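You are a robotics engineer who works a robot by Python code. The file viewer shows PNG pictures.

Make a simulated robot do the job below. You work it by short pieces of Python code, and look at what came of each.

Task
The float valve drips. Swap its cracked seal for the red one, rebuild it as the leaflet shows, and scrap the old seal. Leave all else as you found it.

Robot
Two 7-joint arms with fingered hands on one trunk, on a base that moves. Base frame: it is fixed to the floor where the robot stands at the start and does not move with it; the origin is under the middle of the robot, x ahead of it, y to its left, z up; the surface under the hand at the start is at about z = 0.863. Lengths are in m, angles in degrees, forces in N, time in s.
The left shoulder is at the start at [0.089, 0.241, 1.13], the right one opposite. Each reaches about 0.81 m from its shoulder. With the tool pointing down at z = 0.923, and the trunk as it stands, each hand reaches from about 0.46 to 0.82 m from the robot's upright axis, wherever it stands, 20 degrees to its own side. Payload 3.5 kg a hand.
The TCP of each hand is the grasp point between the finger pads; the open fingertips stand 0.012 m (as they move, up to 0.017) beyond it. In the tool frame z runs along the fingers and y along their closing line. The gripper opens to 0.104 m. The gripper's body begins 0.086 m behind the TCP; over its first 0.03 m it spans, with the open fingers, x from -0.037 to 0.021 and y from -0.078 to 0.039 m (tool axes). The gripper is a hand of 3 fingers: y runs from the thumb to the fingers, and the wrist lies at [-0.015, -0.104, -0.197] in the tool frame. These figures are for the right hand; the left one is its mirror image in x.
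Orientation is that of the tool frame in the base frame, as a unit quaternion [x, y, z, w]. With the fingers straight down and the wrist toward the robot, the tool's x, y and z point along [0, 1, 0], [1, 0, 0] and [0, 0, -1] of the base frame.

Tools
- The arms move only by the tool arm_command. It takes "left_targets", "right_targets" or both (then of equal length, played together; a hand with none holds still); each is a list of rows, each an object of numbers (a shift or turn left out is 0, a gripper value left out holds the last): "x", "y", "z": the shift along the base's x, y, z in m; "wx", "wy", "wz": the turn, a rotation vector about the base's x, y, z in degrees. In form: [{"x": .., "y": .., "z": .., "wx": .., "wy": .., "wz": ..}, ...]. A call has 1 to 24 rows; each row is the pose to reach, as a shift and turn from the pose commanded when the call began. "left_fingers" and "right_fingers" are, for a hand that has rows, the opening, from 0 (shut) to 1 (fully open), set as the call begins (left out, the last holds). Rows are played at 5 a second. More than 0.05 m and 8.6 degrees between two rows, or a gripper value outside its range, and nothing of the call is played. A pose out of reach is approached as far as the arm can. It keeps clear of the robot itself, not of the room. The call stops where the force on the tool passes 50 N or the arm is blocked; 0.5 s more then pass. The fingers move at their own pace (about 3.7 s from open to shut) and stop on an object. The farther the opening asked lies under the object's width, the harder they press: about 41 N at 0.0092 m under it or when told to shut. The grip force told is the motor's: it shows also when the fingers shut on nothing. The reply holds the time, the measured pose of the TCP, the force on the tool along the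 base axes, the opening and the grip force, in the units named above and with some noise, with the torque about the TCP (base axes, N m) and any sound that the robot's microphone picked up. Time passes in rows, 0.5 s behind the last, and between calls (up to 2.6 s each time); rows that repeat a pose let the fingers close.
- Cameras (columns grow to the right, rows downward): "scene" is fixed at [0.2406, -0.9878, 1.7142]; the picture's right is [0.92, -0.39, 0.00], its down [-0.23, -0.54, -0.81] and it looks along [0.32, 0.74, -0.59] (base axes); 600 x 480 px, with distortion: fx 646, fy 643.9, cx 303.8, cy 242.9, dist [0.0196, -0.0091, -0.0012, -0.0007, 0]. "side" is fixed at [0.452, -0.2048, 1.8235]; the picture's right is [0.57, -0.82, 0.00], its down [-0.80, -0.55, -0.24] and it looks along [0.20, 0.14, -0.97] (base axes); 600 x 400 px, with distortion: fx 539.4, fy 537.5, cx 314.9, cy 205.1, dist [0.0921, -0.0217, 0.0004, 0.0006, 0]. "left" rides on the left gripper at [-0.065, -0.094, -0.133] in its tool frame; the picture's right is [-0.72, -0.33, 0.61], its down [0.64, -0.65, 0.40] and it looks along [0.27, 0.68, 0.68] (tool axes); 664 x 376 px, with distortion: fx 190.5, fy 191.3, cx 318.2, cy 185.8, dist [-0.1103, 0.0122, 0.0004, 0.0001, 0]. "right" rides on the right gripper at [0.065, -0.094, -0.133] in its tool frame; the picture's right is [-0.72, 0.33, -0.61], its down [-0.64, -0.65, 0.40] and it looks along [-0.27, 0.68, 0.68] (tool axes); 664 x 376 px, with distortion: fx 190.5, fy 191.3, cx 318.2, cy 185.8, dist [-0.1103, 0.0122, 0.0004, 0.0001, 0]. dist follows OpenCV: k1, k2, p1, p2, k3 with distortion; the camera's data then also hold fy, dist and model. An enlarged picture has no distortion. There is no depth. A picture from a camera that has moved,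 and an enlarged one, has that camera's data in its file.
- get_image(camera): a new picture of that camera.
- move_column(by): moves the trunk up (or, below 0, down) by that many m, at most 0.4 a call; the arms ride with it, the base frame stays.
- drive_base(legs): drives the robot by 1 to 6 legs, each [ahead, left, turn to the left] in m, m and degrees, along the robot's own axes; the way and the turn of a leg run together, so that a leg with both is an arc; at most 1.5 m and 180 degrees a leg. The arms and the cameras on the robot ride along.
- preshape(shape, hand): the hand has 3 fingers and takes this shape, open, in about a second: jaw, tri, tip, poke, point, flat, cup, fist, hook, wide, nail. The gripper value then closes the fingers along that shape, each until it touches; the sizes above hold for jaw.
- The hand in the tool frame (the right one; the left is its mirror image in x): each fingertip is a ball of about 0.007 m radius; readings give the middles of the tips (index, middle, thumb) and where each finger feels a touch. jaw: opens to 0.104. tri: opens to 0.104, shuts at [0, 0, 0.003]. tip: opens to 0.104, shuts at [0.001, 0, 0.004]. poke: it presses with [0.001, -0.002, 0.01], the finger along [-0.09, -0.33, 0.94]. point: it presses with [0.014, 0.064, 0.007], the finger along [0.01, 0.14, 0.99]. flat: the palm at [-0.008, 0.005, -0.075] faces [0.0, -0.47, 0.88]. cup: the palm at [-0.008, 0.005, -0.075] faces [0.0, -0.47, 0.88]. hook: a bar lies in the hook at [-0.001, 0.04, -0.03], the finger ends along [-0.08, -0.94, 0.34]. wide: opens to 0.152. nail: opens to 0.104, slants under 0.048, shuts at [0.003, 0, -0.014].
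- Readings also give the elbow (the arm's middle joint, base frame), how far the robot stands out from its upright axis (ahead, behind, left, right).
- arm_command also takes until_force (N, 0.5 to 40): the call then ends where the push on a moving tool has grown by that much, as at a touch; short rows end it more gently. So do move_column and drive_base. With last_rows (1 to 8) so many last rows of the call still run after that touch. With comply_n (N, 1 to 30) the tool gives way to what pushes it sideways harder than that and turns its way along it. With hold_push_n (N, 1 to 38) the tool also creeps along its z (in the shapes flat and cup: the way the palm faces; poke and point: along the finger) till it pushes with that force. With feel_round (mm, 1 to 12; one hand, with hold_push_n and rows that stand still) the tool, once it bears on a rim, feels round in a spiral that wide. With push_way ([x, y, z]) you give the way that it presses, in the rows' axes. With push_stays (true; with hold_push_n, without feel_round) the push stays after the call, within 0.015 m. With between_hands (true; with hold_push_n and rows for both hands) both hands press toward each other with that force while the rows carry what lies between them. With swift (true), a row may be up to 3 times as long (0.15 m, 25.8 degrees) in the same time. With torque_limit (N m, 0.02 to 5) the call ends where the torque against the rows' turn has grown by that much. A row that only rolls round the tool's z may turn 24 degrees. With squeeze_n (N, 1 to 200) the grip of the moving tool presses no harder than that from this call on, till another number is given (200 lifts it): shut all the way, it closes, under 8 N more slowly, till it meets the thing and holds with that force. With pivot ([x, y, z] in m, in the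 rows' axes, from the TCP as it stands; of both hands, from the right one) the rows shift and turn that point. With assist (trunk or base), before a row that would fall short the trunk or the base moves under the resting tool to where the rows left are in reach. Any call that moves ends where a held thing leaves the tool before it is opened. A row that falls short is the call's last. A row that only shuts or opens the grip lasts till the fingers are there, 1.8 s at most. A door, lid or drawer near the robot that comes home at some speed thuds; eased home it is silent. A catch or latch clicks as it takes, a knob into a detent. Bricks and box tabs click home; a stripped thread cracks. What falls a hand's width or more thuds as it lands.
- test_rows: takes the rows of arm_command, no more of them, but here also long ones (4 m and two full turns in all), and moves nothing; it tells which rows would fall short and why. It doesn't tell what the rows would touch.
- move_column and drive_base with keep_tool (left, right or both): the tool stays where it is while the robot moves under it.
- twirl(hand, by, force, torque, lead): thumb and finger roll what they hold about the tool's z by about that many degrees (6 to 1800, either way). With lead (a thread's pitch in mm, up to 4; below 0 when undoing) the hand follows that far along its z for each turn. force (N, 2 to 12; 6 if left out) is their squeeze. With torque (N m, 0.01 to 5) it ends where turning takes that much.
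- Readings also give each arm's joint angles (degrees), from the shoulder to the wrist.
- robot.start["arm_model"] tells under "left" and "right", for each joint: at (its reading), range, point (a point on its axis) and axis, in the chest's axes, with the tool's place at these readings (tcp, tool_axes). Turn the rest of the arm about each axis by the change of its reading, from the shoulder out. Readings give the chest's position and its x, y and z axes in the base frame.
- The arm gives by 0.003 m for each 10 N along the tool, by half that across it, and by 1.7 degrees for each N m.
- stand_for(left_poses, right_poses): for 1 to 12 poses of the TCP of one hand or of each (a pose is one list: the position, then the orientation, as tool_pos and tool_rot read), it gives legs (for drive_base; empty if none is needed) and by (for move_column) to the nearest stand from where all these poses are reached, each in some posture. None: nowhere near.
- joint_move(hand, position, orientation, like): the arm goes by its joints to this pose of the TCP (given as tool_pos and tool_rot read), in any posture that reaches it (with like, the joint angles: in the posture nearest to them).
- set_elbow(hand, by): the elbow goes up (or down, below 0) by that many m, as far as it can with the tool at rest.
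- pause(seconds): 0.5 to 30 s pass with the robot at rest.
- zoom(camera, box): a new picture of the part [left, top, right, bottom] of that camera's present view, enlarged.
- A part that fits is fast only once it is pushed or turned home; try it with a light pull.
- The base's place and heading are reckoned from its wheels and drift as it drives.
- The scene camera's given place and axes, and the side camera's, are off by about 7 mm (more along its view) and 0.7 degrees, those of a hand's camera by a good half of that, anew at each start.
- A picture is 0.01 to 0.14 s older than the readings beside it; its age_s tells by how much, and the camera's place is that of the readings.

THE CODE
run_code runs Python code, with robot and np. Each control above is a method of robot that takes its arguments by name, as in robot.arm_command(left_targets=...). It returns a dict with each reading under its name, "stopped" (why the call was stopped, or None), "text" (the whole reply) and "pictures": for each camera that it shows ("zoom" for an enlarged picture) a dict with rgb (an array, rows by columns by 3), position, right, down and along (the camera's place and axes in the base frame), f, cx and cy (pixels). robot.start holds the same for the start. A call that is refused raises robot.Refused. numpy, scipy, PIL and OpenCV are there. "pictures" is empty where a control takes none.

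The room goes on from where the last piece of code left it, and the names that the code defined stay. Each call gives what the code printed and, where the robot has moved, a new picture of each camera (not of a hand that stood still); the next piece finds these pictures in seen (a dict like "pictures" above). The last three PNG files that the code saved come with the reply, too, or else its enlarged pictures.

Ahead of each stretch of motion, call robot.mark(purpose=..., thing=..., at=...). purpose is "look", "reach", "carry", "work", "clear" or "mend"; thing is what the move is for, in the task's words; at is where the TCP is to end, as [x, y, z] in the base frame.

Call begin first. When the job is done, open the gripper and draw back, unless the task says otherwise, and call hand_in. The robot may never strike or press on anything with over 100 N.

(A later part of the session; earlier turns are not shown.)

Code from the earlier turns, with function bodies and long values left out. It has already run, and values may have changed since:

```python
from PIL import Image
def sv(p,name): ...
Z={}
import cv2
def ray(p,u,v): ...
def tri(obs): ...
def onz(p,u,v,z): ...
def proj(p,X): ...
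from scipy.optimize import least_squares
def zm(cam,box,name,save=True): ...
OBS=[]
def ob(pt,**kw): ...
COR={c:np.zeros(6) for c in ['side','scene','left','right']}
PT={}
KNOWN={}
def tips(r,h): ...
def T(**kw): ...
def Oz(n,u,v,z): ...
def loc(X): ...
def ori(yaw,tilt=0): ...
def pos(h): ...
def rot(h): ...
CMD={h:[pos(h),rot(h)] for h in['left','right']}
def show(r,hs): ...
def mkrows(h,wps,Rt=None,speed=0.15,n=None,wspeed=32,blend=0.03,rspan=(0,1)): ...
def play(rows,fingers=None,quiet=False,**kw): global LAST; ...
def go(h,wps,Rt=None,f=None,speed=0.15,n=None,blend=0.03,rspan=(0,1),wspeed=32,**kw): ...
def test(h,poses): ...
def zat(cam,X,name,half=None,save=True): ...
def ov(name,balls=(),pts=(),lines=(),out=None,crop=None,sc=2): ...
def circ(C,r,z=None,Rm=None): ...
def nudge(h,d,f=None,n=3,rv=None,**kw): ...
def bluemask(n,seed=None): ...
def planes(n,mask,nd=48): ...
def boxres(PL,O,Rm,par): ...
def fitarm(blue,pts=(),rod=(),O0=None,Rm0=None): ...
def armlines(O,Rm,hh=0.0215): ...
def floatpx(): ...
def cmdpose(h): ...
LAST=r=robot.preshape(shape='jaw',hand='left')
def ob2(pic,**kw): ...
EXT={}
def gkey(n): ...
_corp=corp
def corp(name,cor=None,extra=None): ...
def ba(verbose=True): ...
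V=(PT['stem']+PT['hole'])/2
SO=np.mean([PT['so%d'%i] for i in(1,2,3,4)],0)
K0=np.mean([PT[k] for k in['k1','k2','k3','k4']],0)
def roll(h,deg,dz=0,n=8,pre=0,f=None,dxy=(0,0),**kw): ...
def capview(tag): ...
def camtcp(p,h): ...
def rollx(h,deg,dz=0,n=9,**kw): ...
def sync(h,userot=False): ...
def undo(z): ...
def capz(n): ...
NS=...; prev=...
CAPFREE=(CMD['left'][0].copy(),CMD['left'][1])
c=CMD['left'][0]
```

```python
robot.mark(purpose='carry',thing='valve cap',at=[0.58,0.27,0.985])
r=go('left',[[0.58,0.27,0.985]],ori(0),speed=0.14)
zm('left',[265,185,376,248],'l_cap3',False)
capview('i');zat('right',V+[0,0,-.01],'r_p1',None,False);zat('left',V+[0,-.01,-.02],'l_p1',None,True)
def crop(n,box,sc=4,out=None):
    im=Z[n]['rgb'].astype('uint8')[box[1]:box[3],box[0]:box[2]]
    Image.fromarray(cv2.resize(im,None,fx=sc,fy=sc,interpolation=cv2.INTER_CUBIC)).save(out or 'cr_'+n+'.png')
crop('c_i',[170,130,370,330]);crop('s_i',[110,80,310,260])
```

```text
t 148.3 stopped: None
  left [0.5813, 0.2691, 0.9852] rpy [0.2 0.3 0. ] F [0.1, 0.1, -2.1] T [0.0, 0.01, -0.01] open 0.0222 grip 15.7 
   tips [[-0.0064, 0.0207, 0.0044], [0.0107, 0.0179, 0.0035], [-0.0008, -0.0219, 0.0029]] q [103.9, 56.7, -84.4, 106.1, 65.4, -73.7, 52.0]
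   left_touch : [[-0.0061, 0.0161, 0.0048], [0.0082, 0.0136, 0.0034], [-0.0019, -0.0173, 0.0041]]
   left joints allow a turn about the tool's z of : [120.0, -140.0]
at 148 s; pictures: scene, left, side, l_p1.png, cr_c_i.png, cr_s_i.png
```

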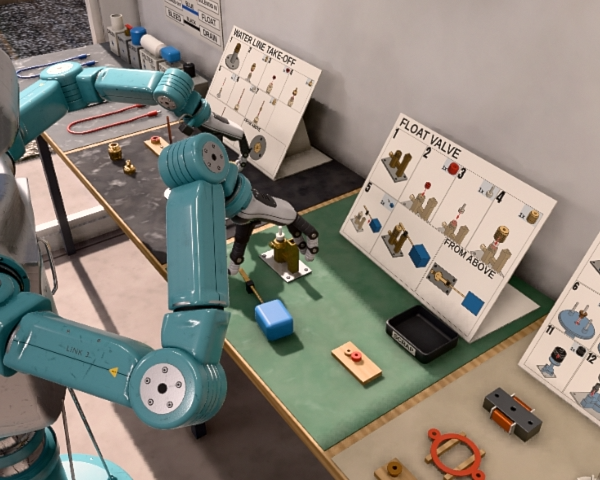

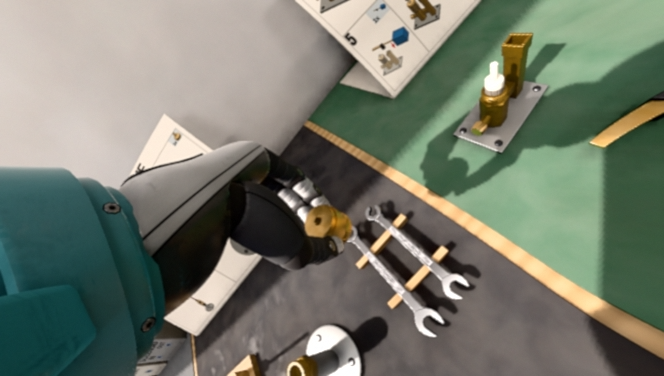

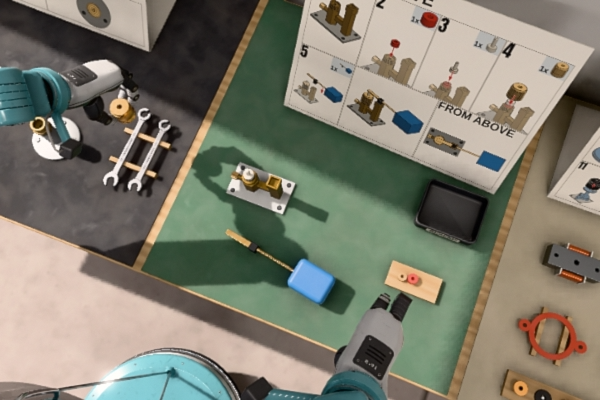

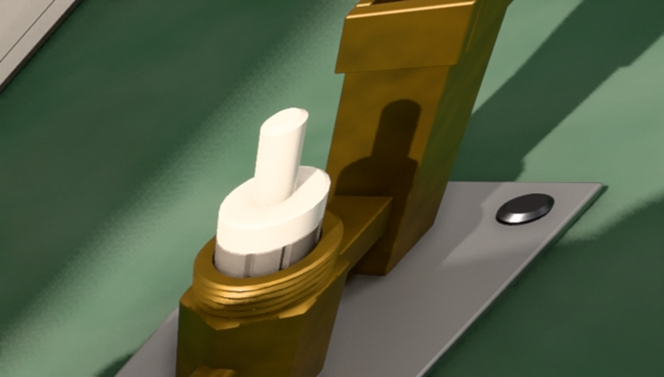

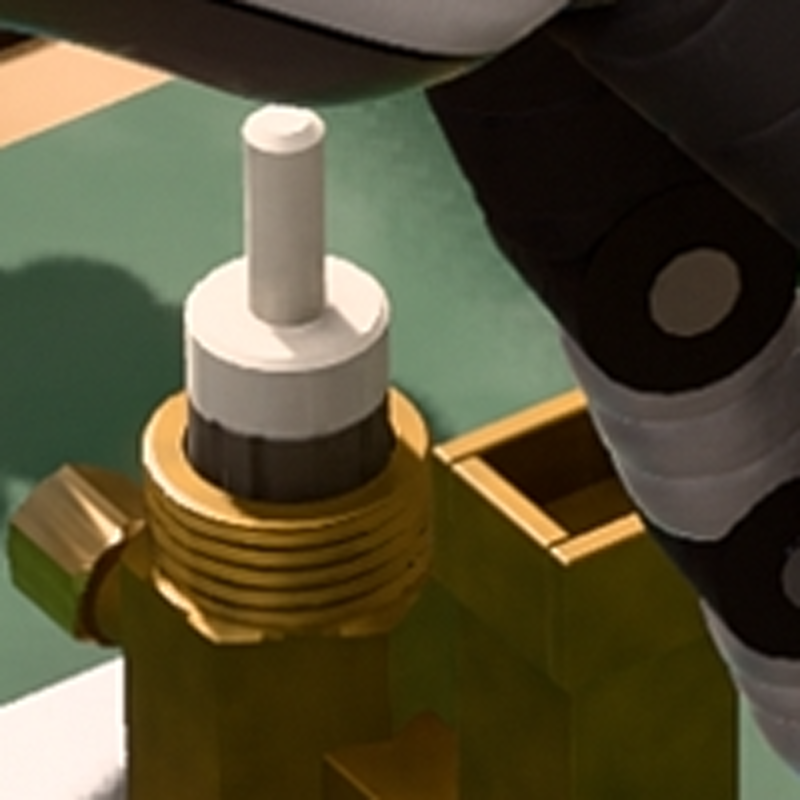

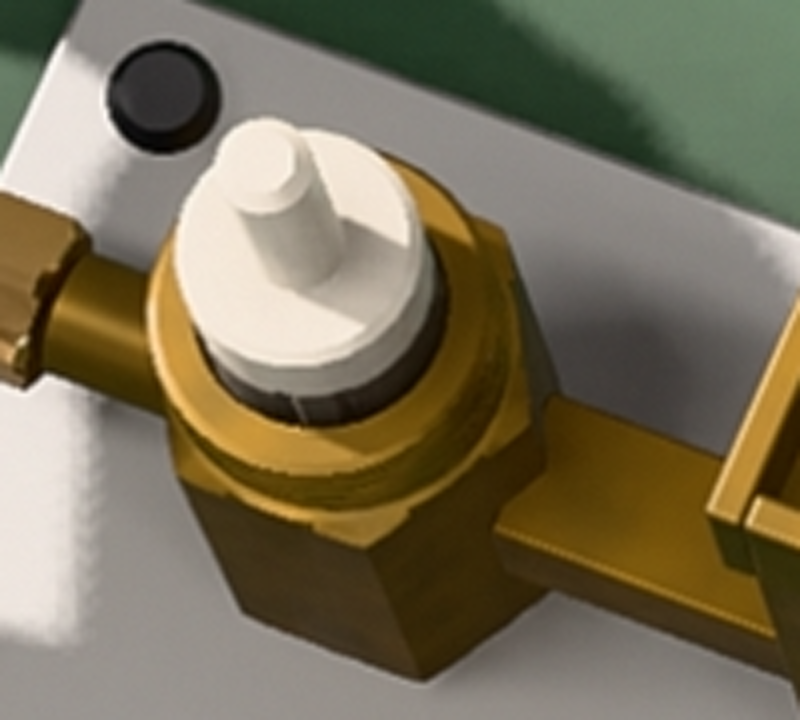

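```python
NUIS=np.array([.0009]*3+[.002]*3)
def ba(verbose=True):
    cams=list(COR);pts=sorted(set(o[0] for o in OBS));names=sorted(set(o[1] for o in OBS))
    gs=sorted(set(gkey(n) for n in names)-{None});gk={n:gkey(n) for n in names}
    for q in pts:
        if q not in PT: PT[q]=tri([(corp(n),u_,v_) for a,n,u_,v_ in OBS if a==q])[0]
    x0=np.concatenate([COR[c] for c in cams]+[PT[q] for q in pts]+[EXT.get(g,np.zeros(6)) for g in gs]);o=24+3*len(pts)
    def f(x):
        cor={c:x[6*i:6*i+6] for i,c in enumerate(cams)};P={q:x[24+3*i:27+3*i] for i,q in enumerate(pts)};E={g:x[o+6*i:o+6*i+6] for i,g in enumerate(gs)}
        pp={n:_corp(n,cor,E.get(gk[n])) for n in names}
        r=[(proj(pp[n],P[a])-[u_,v_])/1.0 for a,n,u_,v_ in OBS]
        for c in cams:
            r.append(cor[c]/(np.array([.004,.004,.007,.007,.007,.007]) if c in('side','scene') else np.array([.0023,.0023,.003,.004,.004,.004])))
        for g in gs: r.append(E[g]/NUIS)
        for q,(X,s) in KNOWN.items():
            if q in P: r.append((P[q]-X)/s)
        return np.concatenate(r)
    s=least_squares(f,x0,x_scale=0.001,max_nfev=8)
    for i,c in enumerate(cams): COR[c]=s.x[6*i:6*i+6]
    for i,g in enumerate(gs): EXT[g]=s.x[o+6*i:o+6*i+6]
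    sd=np.sqrt(np.diag(np.linalg.inv(s.jac.T@s.jac)))
    for i,q in enumerate(pts):
        PT[q]=s.x[24+3*i:27+3*i]
        if verbose is True or (verbose and q in verbose): print(q,PT[q],(sd[24+3*i:27+3*i]*1000).round(1))
    for c in cams: print(c,(COR[c][:3]*1000).round(1),np.degrees(COR[c][3:]).round(2))
    e=s.fun[:2*len(OBS)].reshape(-1,2)
    print('rms',np.sqrt((e**2).mean()),[(o_[0],o_[1],ee.round(1)) for o_,ee in zip(OBS,e) if np.abs(ee).max()>2.5])
KNOWN['stem']=(np.array([.6172,.0457,.954]),np.array([.0003,.0003,1]))
KNOWN['so3']=(np.array([.64,-.008,.946]),np.array([1,1,.001]))
ob('sc4',s_i=(110+162/4-.4,80+93/4-.4),l_valve=(224,272))
ba(['stem','hole','red','ring','so1','so2','so3','so4','b1','b3','p1','k1','sc4'])
def upd():
    global V,SO,K0
    V=(PT['stem']+PT['hole'])/2;V[2]=PT['hole'][2];SO=np.mean([PT['so%d'%i] for i in(1,2,3,4)],0);K0=np.mean([PT[k] for k in['k1','k2','k3','k4']],0);print(V,SO,K0)
upd()
zs=PT['stem'][2]
L=[circ(V,.0035,zs-.001),circ(V,.009,zs-.0225),circ(V,.009,zs-.030),circ(V,.0095,zs-.0365),circ(V,.0128,zs-.037)]
ov('c_i',lines=L,crop=[170,130,370,330],sc=5);ov('s_i',lines=L,crop=[110,80,310,260],sc=5)
a=Z['l_capfree']['rgb'].astype('uint8');b=Z['l_cap3']['rgb'].astype('uint8');Image.fromarray(np.vstack([a,b])).save('capcmp.png')
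```

```text
b1 [ 0.6434 -0.2392  0.8737] [0.8 0.9 1.3]
b3 [ 0.621  -0.336   0.8738] [1.  1.2 1.4]
hole [0.6174 0.0457 0.9406] [0.4 0.5 1.1]
k1 [0.62   0.0038 0.9613] [0.4 0.5 1.1]
p1 [0.5779 0.0771 0.8687] [0.4 0.5 1.2]
red [ 0.6342 -0.2828  0.8841] [0.9 1.  1.3]
ring [ 0.6273 -0.2658  0.881 ] [0.8 1.  1.3]
sc4 [0.6328 0.0798 0.8718] [0.6 0.6 1.8]
so1 [0.6159 0.0066 0.9458] [0.3 0.4 1. ]
so2 [ 0.6201 -0.0128  0.9461] [0.4 0.4 1. ]
so3 [ 0.6402 -0.0084  0.9457] [0.4 0.4 0.9]
so4 [0.6356 0.0111 0.9458] [0.3 0.4 1. ]
stem [0.6172 0.0457 0.9543] [0.3 0.3 1. ]
side [ 4.4 -0.3 10.7] [-0.04 -0.18  0.33]
scene [-3.8 -1.4 -5.1] [ 0.01 -0.2  -0.26]
left [-1.1 -1.6  1.9] [-0.23  0.09 -0.17]
right [ 1.6 -1.8  0.3] [0.15 0.03 0.33]
rms 0.6312552557930832 [('stem', 'l_h3', array([ 0.2, -3.3]))]
[0.6173 0.0457 0.9406] [ 0.628  -0.0009  0.9458] [ 0.628  -0.0011  0.9614]
at 148 s; pictures: ov_c_i.png, ov_s_i.png, capcmp.png
```

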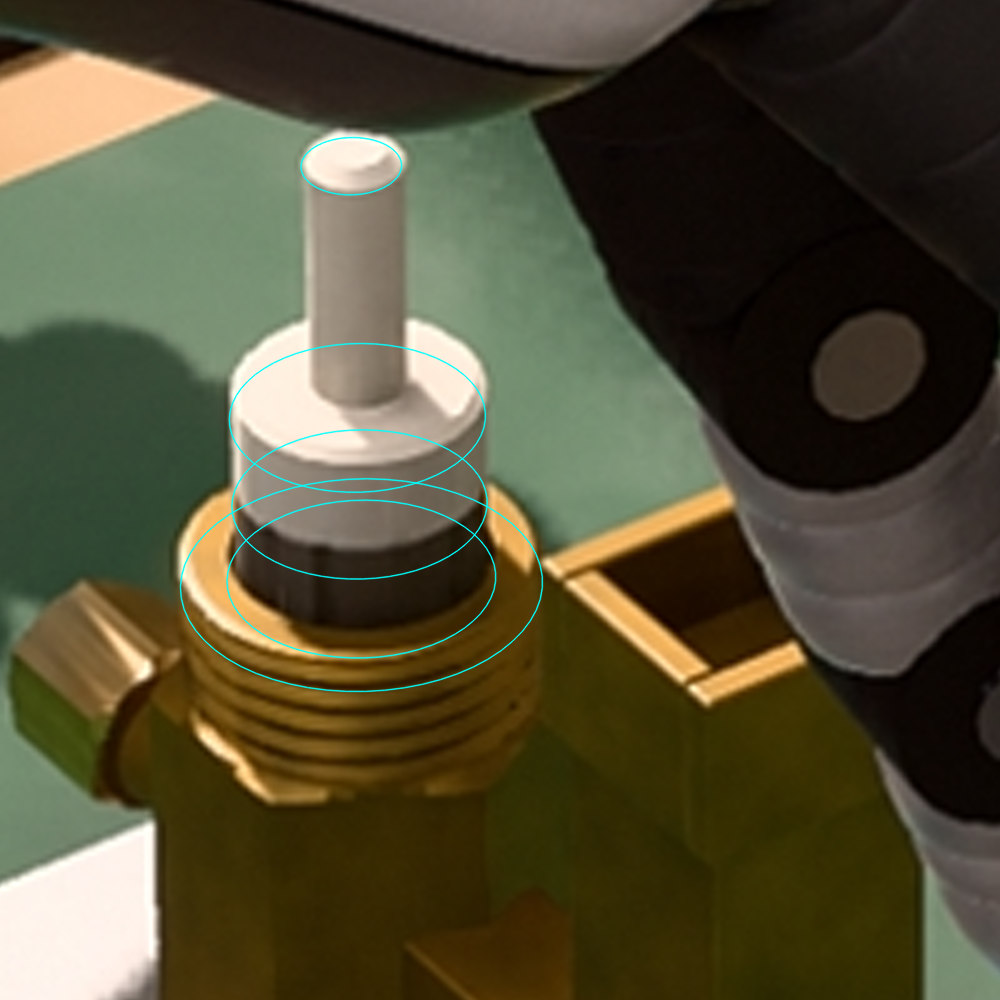

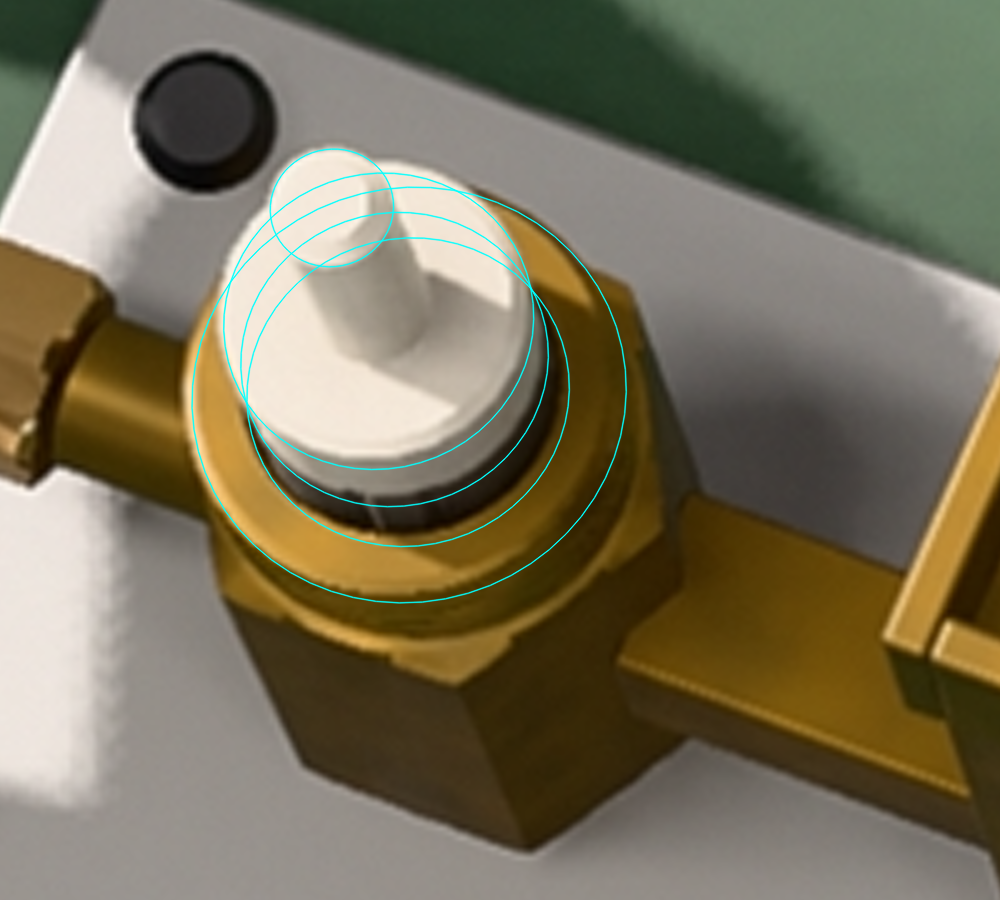

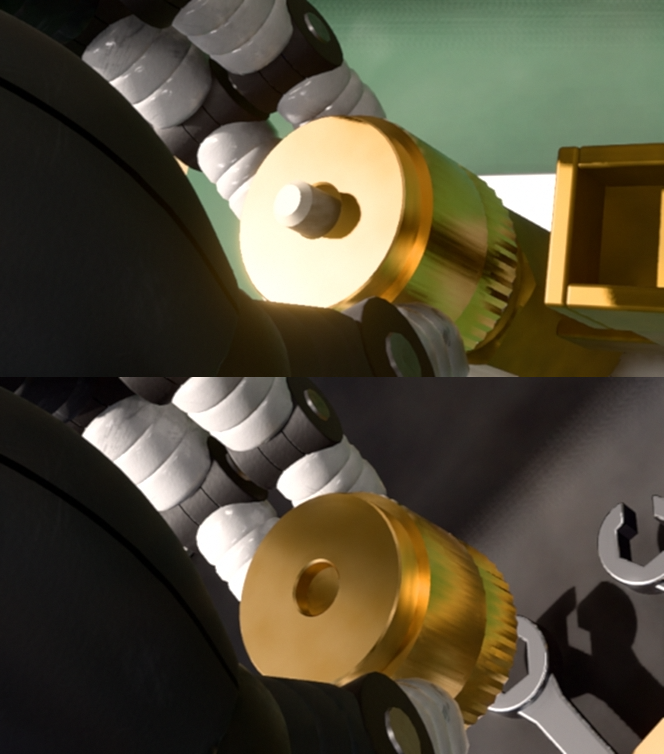

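```python
ZHEAD,ZSEAL,ZRIM=0.9348,0.9269,0.9203
CMD['right'][1]=ori(0);sync('right')
TR=Oz('s_tray',452,150,0.888);print(TR)
Y2=10
test('right',[([V[0],V[1],.99],ori(Y2)),([V[0],V[1],.925],ori(Y2)),([V[0],V[1],.99],ori(Y2)),([.65,-.11,.875],ori(Y2)),([.633,-.283,.88],ori(Y2)),([TR[0]-.015,TR[1],.93],ori(Y2)),([TR[0]-.015,TR[1],.885],ori(Y2))])
```

```text
sync right [ 0.4886 -0.2562  1.1203] [ 2.7 -0.1  0.1] 0.1
[ 0.772  -0.2752  0.888 ]
right hand would fall short: row 6, 7 (row 6: joint 7 at its end (1 is at the shoulder); short by 0.017 m and 0.0 degrees; another posture of the arm reaches the last pose; with assist the robot looks for a place from which the rows are in reach)
right fingertips at the last pose, as now bent (base frame): [[0.813, -0.259, 0.882], [0.817, -0.276, 0.881], [0.699, -0.286, 0.883]]
at 148 s; pictures: scene, side
```

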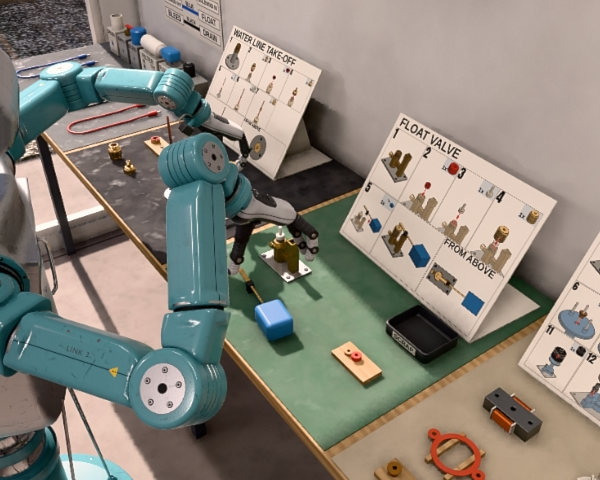

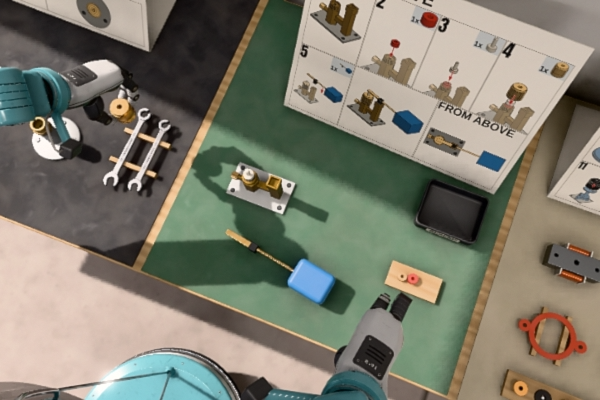

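```python
test('right',[([V[0],V[1],.99],ori(Y2)),([V[0],V[1],.925],ori(Y2)),([V[0],V[1],.99],ori(Y2)),([TR[0]-.01,TR[1],.95],ori(-10,10)),([TR[0]-.01,TR[1],.882],ori(-10,10)),([TR[0]-.01,TR[1],.93],ori(-10,10)),([.633,-.283,.92],ori(Y2)),([.633,-.283,.88],ori(Y2))])
def tcpfor(C,z,yaw,off=(-0.002,0.001)):
    o=ori(yaw).apply([off[0],off[1],0]);return np.array([C[0]-o[0],C[1]-o[1],z])
G=tcpfor(V,0.936,Y2)
robot.mark(purpose='reach',thing='plunger',at=[float(x) for x in G])
r=go('right',[[G[0],G[1],1.03],[G[0],G[1],0.958]],ori(Y2),f=0.032,speed=0.17,blend=0.05)
def ctips(h): return CMD[h][0]+CMD[h][1].apply(LAST[h+'_fingertips'])
def vlines(): return [circ(V,.0035,zs-.001),circ(V,.009,ZHEAD),circ(V,.009,ZSEAL),circ(V,.0095,ZRIM),circ(V,.0128,ZRIM)]
def look3(tag,h='right',X=None,lines=None,cams=('right','left','scene')):
    X=V+[0,0,0] if X is None else np.array(X)
    for c in cams:
        n=c[0]+'_'+tag if c!='scene' else 'c_'+tag
        zat(c,X,n,None,False)
        q=proj(corp(n),X).astype(int);H,W=Z[n]['rgb'].shape[:2]
        if c in('scene','side'):
            a=int(np.clip(q[0]-140,0,W-280));b=int(np.clip(q[1]-110,0,H-220));ov(n,ctips(h),lines=vlines() if lines is None else lines,crop=[a,b,a+280,b+220],sc=4)
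        else: ov(n,ctips(h),lines=vlines() if lines is None else lines)
look3('p2')
```

```text
every row is in reach
right fingertips at the last pose, as now bent (base frame): [[0.689, -0.267, 0.877], [0.693, -0.284, 0.876], [0.575, -0.293, 0.878]]
t 151.9 stopped: None
  right [0.6165, 0.0475, 0.9552] rpy [ 0.   0.3 10.1] F [0.2, -0.6, -0.9] T [-0.03, 0.0, 0.0] open 0.0317 grip 0.0 
   tips [[0.0063, 0.0229, 0.0039], [-0.0109, 0.0233, 0.0036], [-0.0007, -0.0227, 0.0035]] q [95.6, 3.6, -77.8, 73.6, -129.9, 80.1, -121.5]
   left_touch : [[-0.0059, 0.0165, 0.0046], [0.0075, 0.014, 0.0035], [-0.0017, -0.0162, 0.0032]]
   right joints allow a turn about the tool's z of : [60.0, -40.0]
at 152 s; pictures: scene, right, side, ov_r_p2.png, ov_l_p2.png, ov_c_p2.png
```

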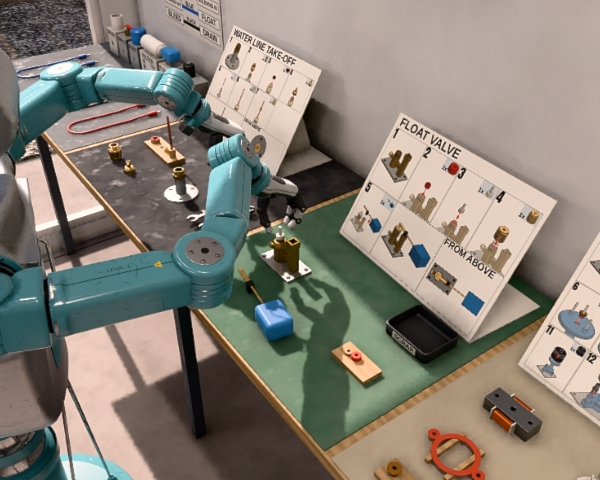

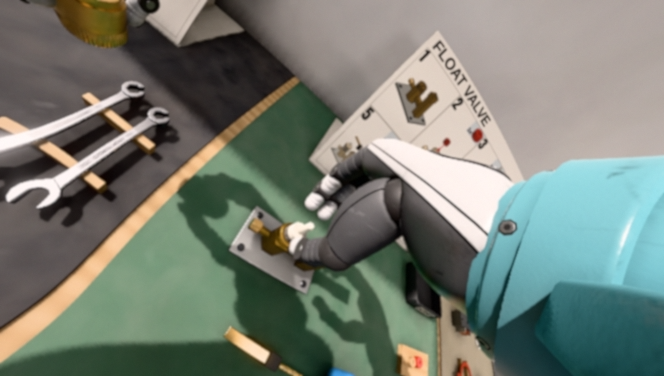

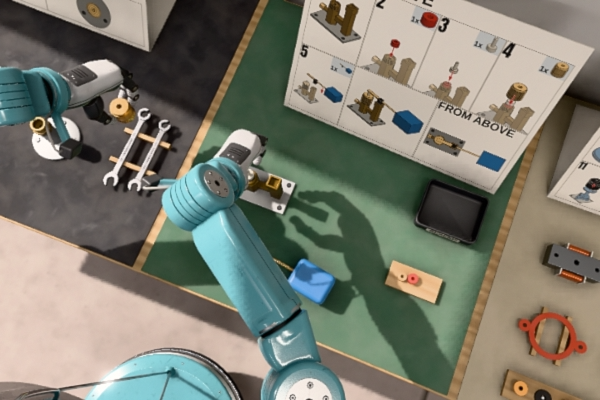

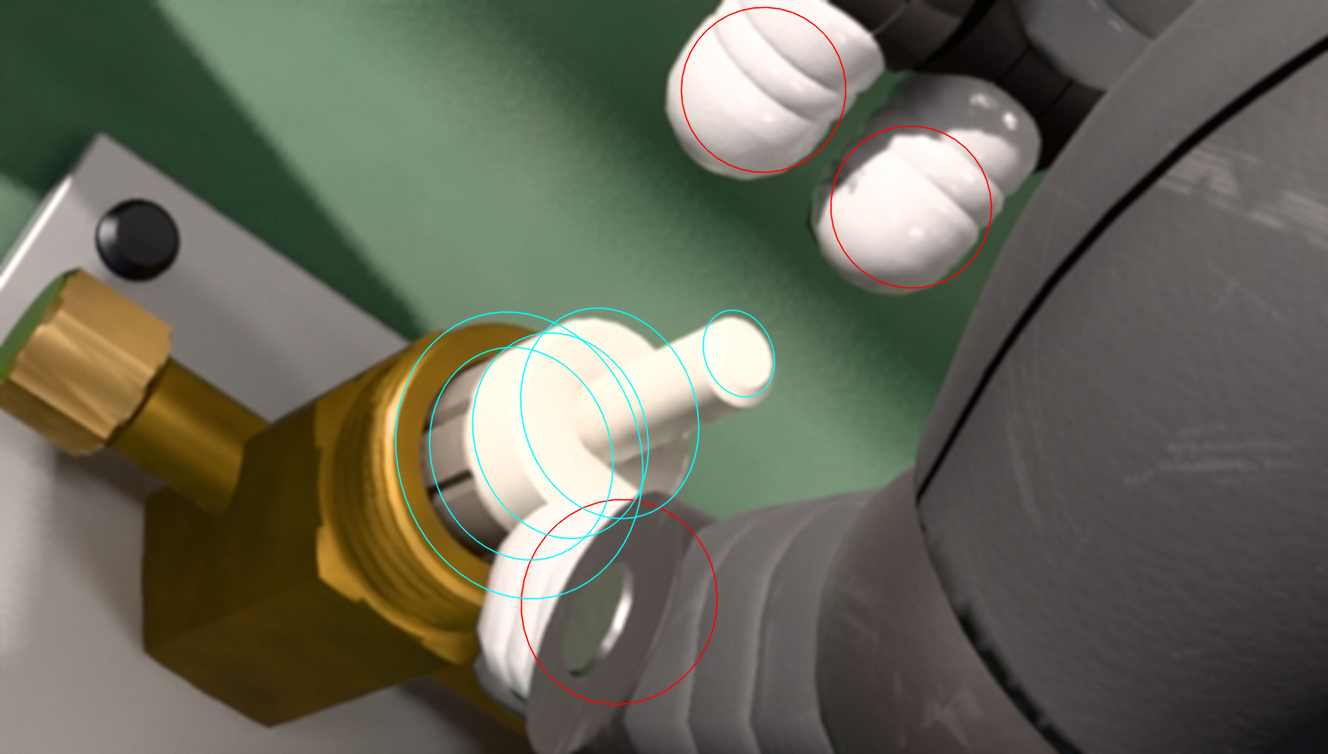

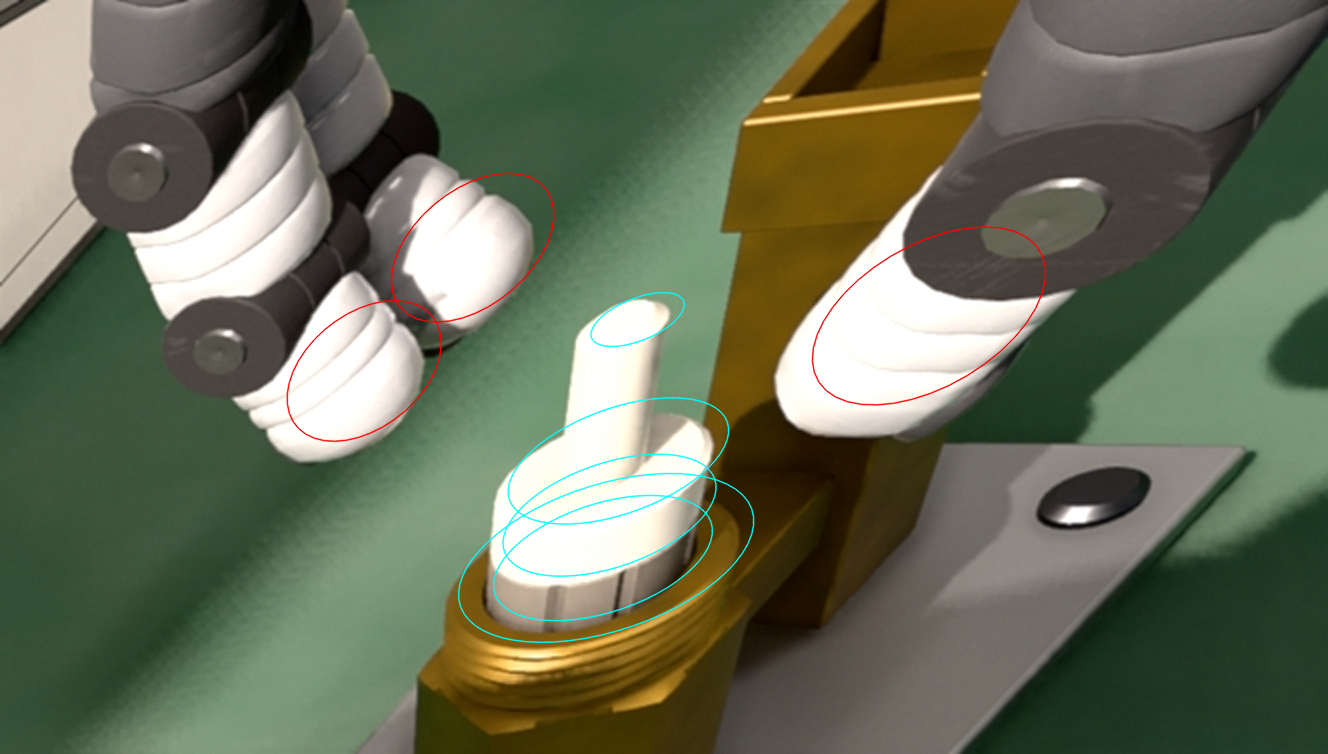

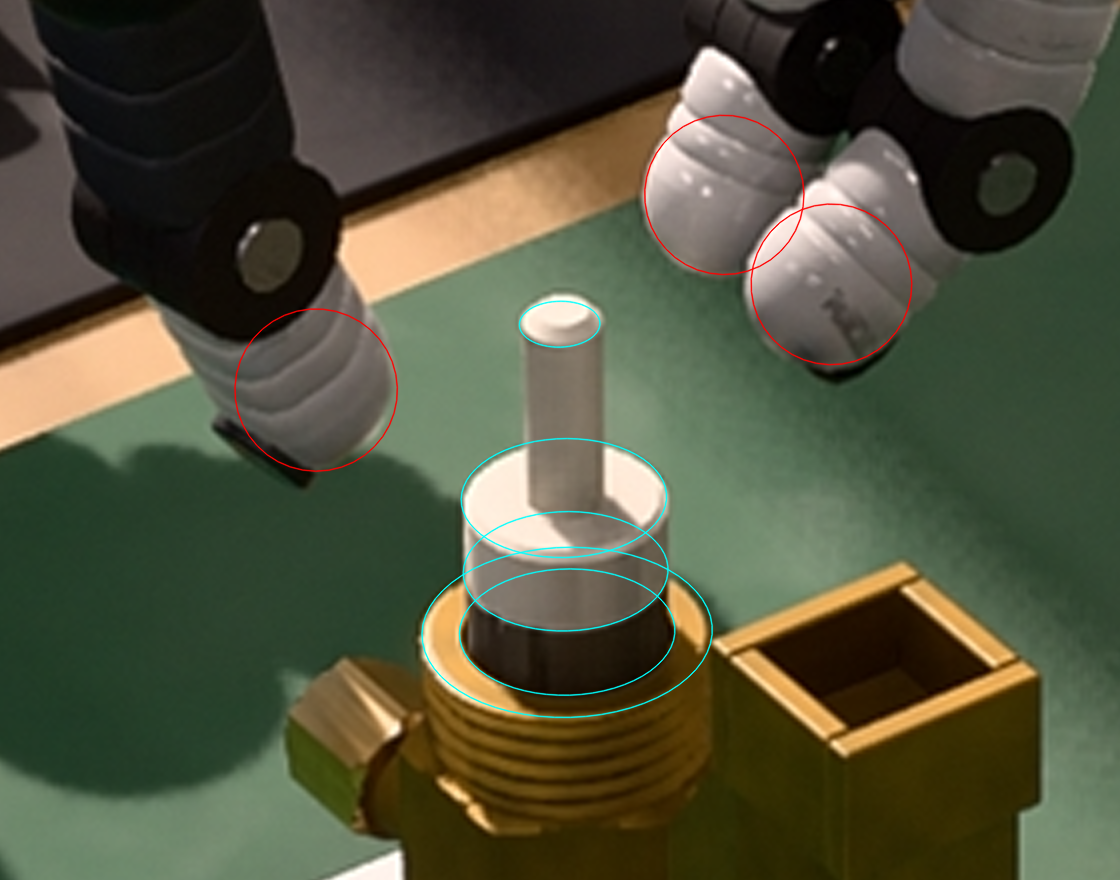

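```python
G[2]=0.9362
r=go('right',[G],None,f=0.024,n=4)
r=play({'right':[{}]},{'right':0},squeeze_n=5)
look3('p3')
```

```text
t 153.2 stopped: None
  right [0.6167, 0.0469, 0.9364] rpy [ 0.   0.3 10.1] F [-0.2, 0.5, 0.0] T [-0.01, 0.01, -0.04] open 0.0224 grip 0.1 
   tips [[0.006, 0.0198, 0.0046], [-0.0114, 0.0192, 0.0027], [0.0001, -0.0216, 0.003]] q [93.8, 3.9, -79.2, 73.7, -131.2, 78.3, -120.6]
   left_touch : [[-0.006, 0.0154, 0.005], [0.0082, 0.0151, 0.0041], [-0.0005, -0.0169, 0.0033]]
   right joints allow a turn about the tool's z of : [60.0, -40.0]
t 154.4 stopped: None
  right [0.6163, 0.047, 0.9367] rpy [ 0.   0.3 10.1] F [0.8, -0.6, 0.5] T [0.02, 0.03, -0.01] open 0.009 grip 4.1 
   tips [[0.006, 0.0124, 0.0047], [-0.0106, 0.013, 0.0038], [0.0002, -0.0126, 0.0035]] q [93.8, 3.9, -79.1, 73.8, -131.2, 78.3, -120.7]
   left_mean force : [0.12, -0.34, -1.31]
   left_touch : [[-0.0061, 0.0161, 0.0058], [0.0084, 0.0149, 0.0039], [-0.0013, -0.0173, 0.0038]]
   right_mean force : [0.3, 0.11, 0.32]
   right_touch : [[0.0038, 0.0077, 0.0055], [-0.008, 0.0079, 0.0047], [-0.001, -0.0075, 0.0032]]
   right joints allow a turn about the tool's z of : [60.0, -40.0]
at 154 s; pictures: scene, right, side, ov_r_p3.png, ov_l_p3.png, ov_c_p3.png
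```

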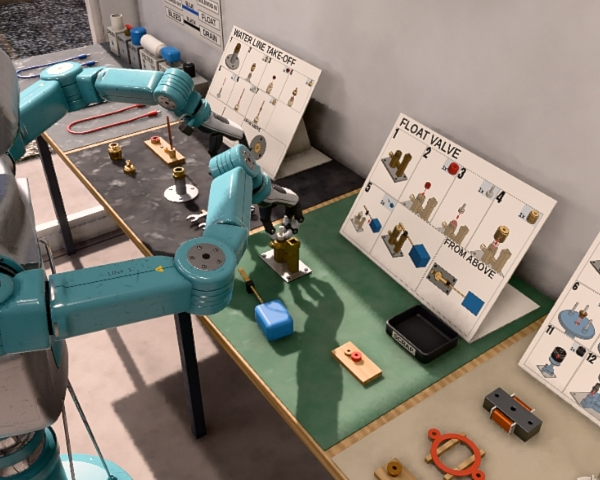

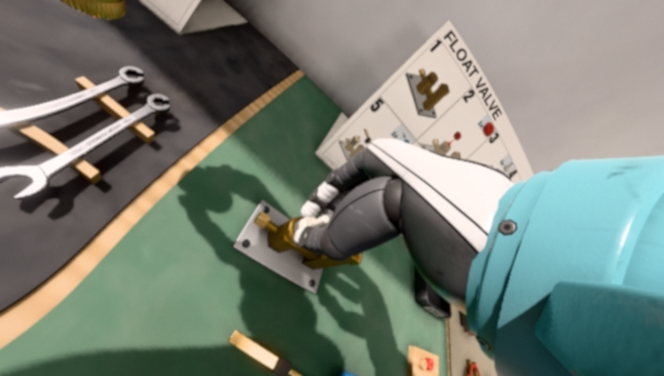

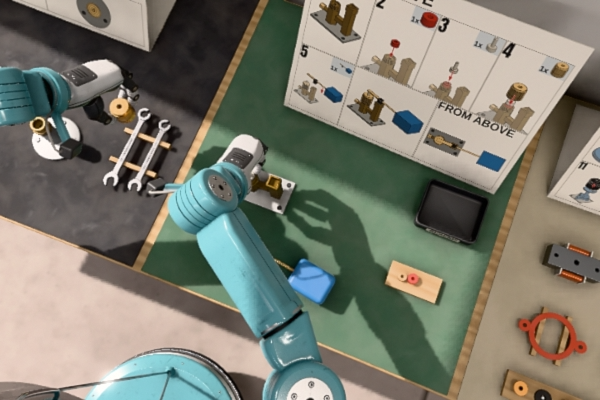

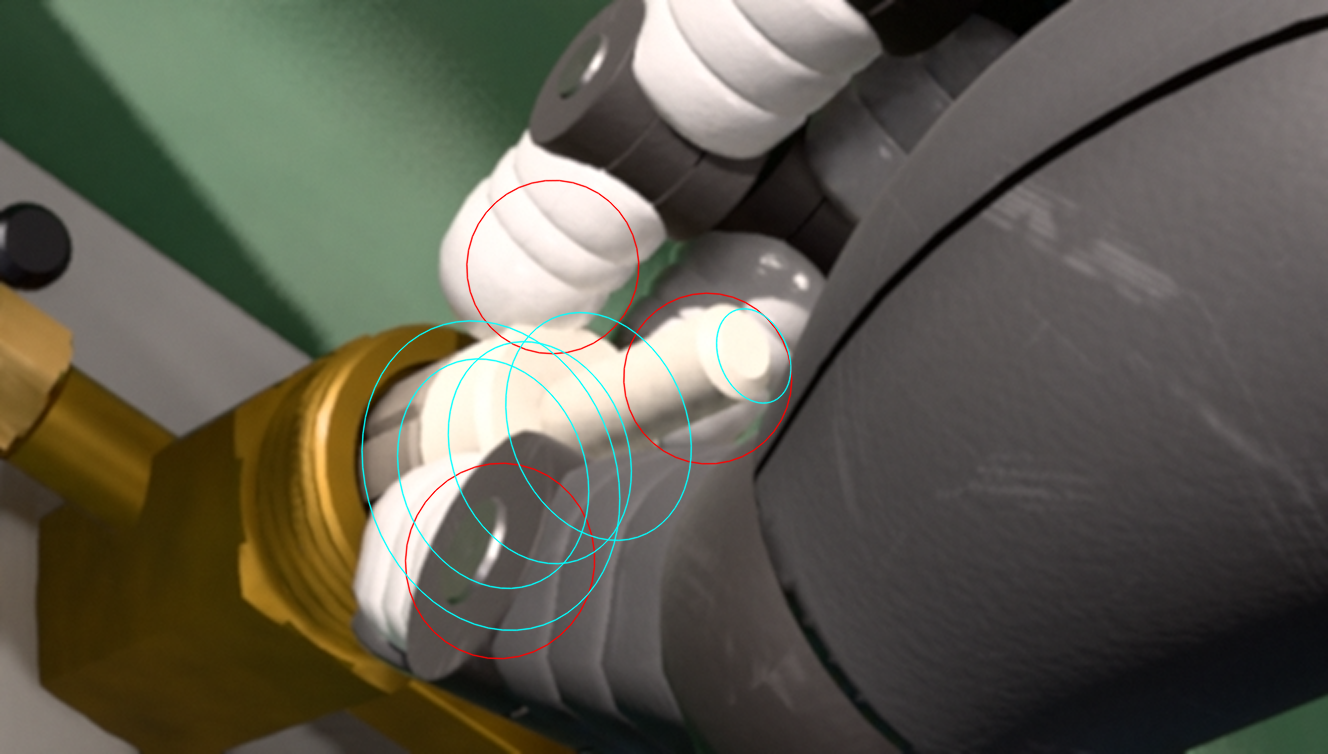

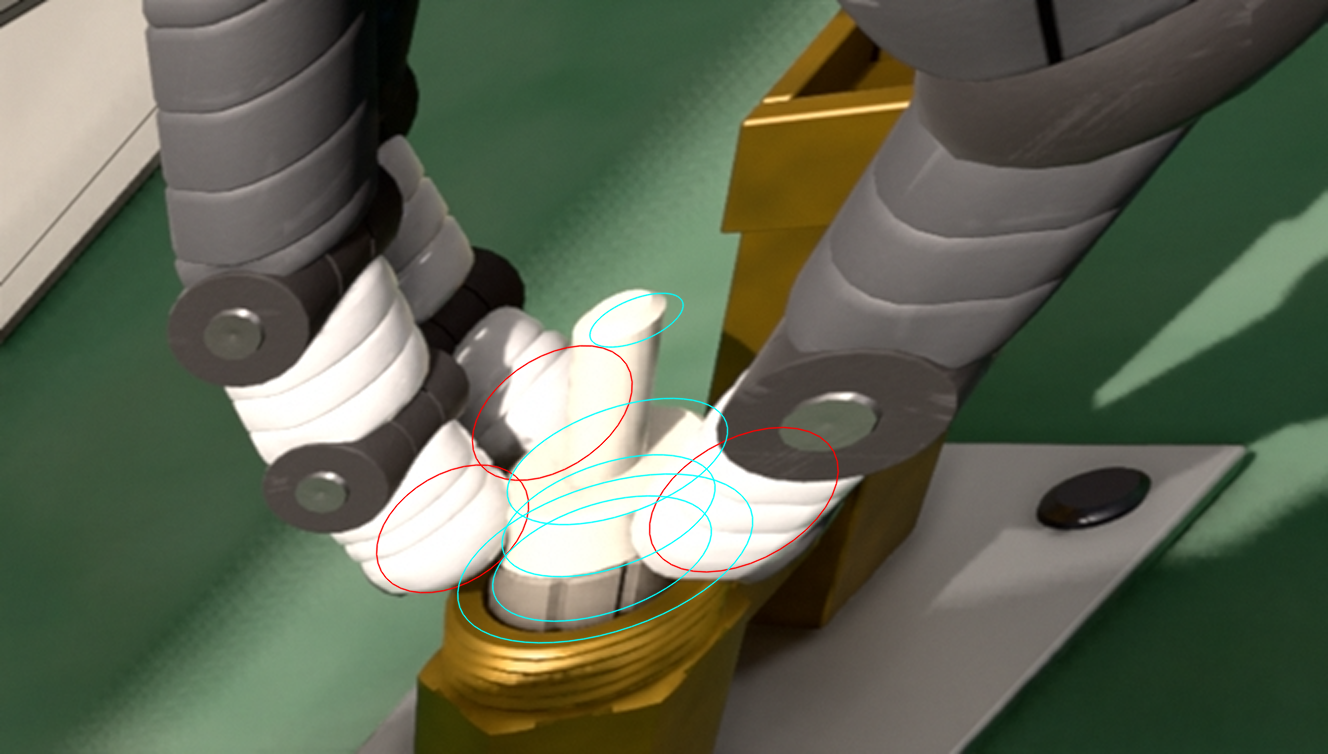

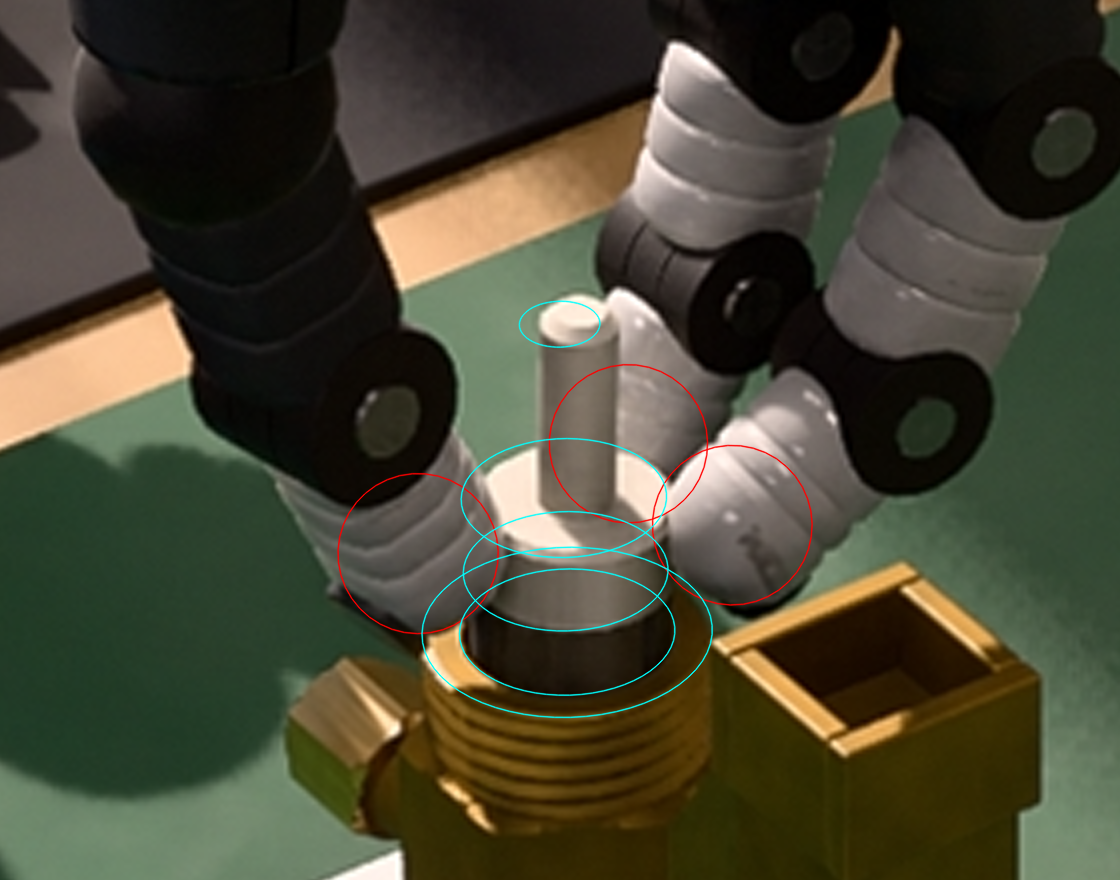

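```python
robot.mark(purpose='carry',thing='plunger',at=[0.665,-0.10,0.875])
r=nudge('right',[0,0,0.034],n=5)
look3('p4',X=V+[0,0,.005])
```

```text
t 155.8 stopped: None
  right [0.6151, 0.0475, 0.9689] rpy [ 0.   0.3 10.1] F [-1.2, 0.6, 0.1] T [-0.02, 0.02, 0.02] open 0.0103 grip 4.5 
   tips [[0.0058, 0.0112, 0.0038], [-0.0106, 0.013, 0.0038], [0.0007, -0.0141, 0.0026]] q [97.2, 3.6, -77.5, 73.7, -128.4, 81.0, -121.7]
   left_touch : [[-0.0066, 0.0155, 0.0044], [0.0078, 0.014, 0.0049], [-0.0007, -0.0162, 0.0036]]
   right_touch : [[0.0028, 0.0072, 0.0044], [-0.0086, 0.0079, 0.0042], [-0.0002, -0.0084, 0.0028]]
   right joints allow a turn about the tool's z of : [60.0, -40.0]
at 156 s; pictures: scene, right, side, ov_r_p4.png, ov_l_p4.png, ov_c_p4.png
```

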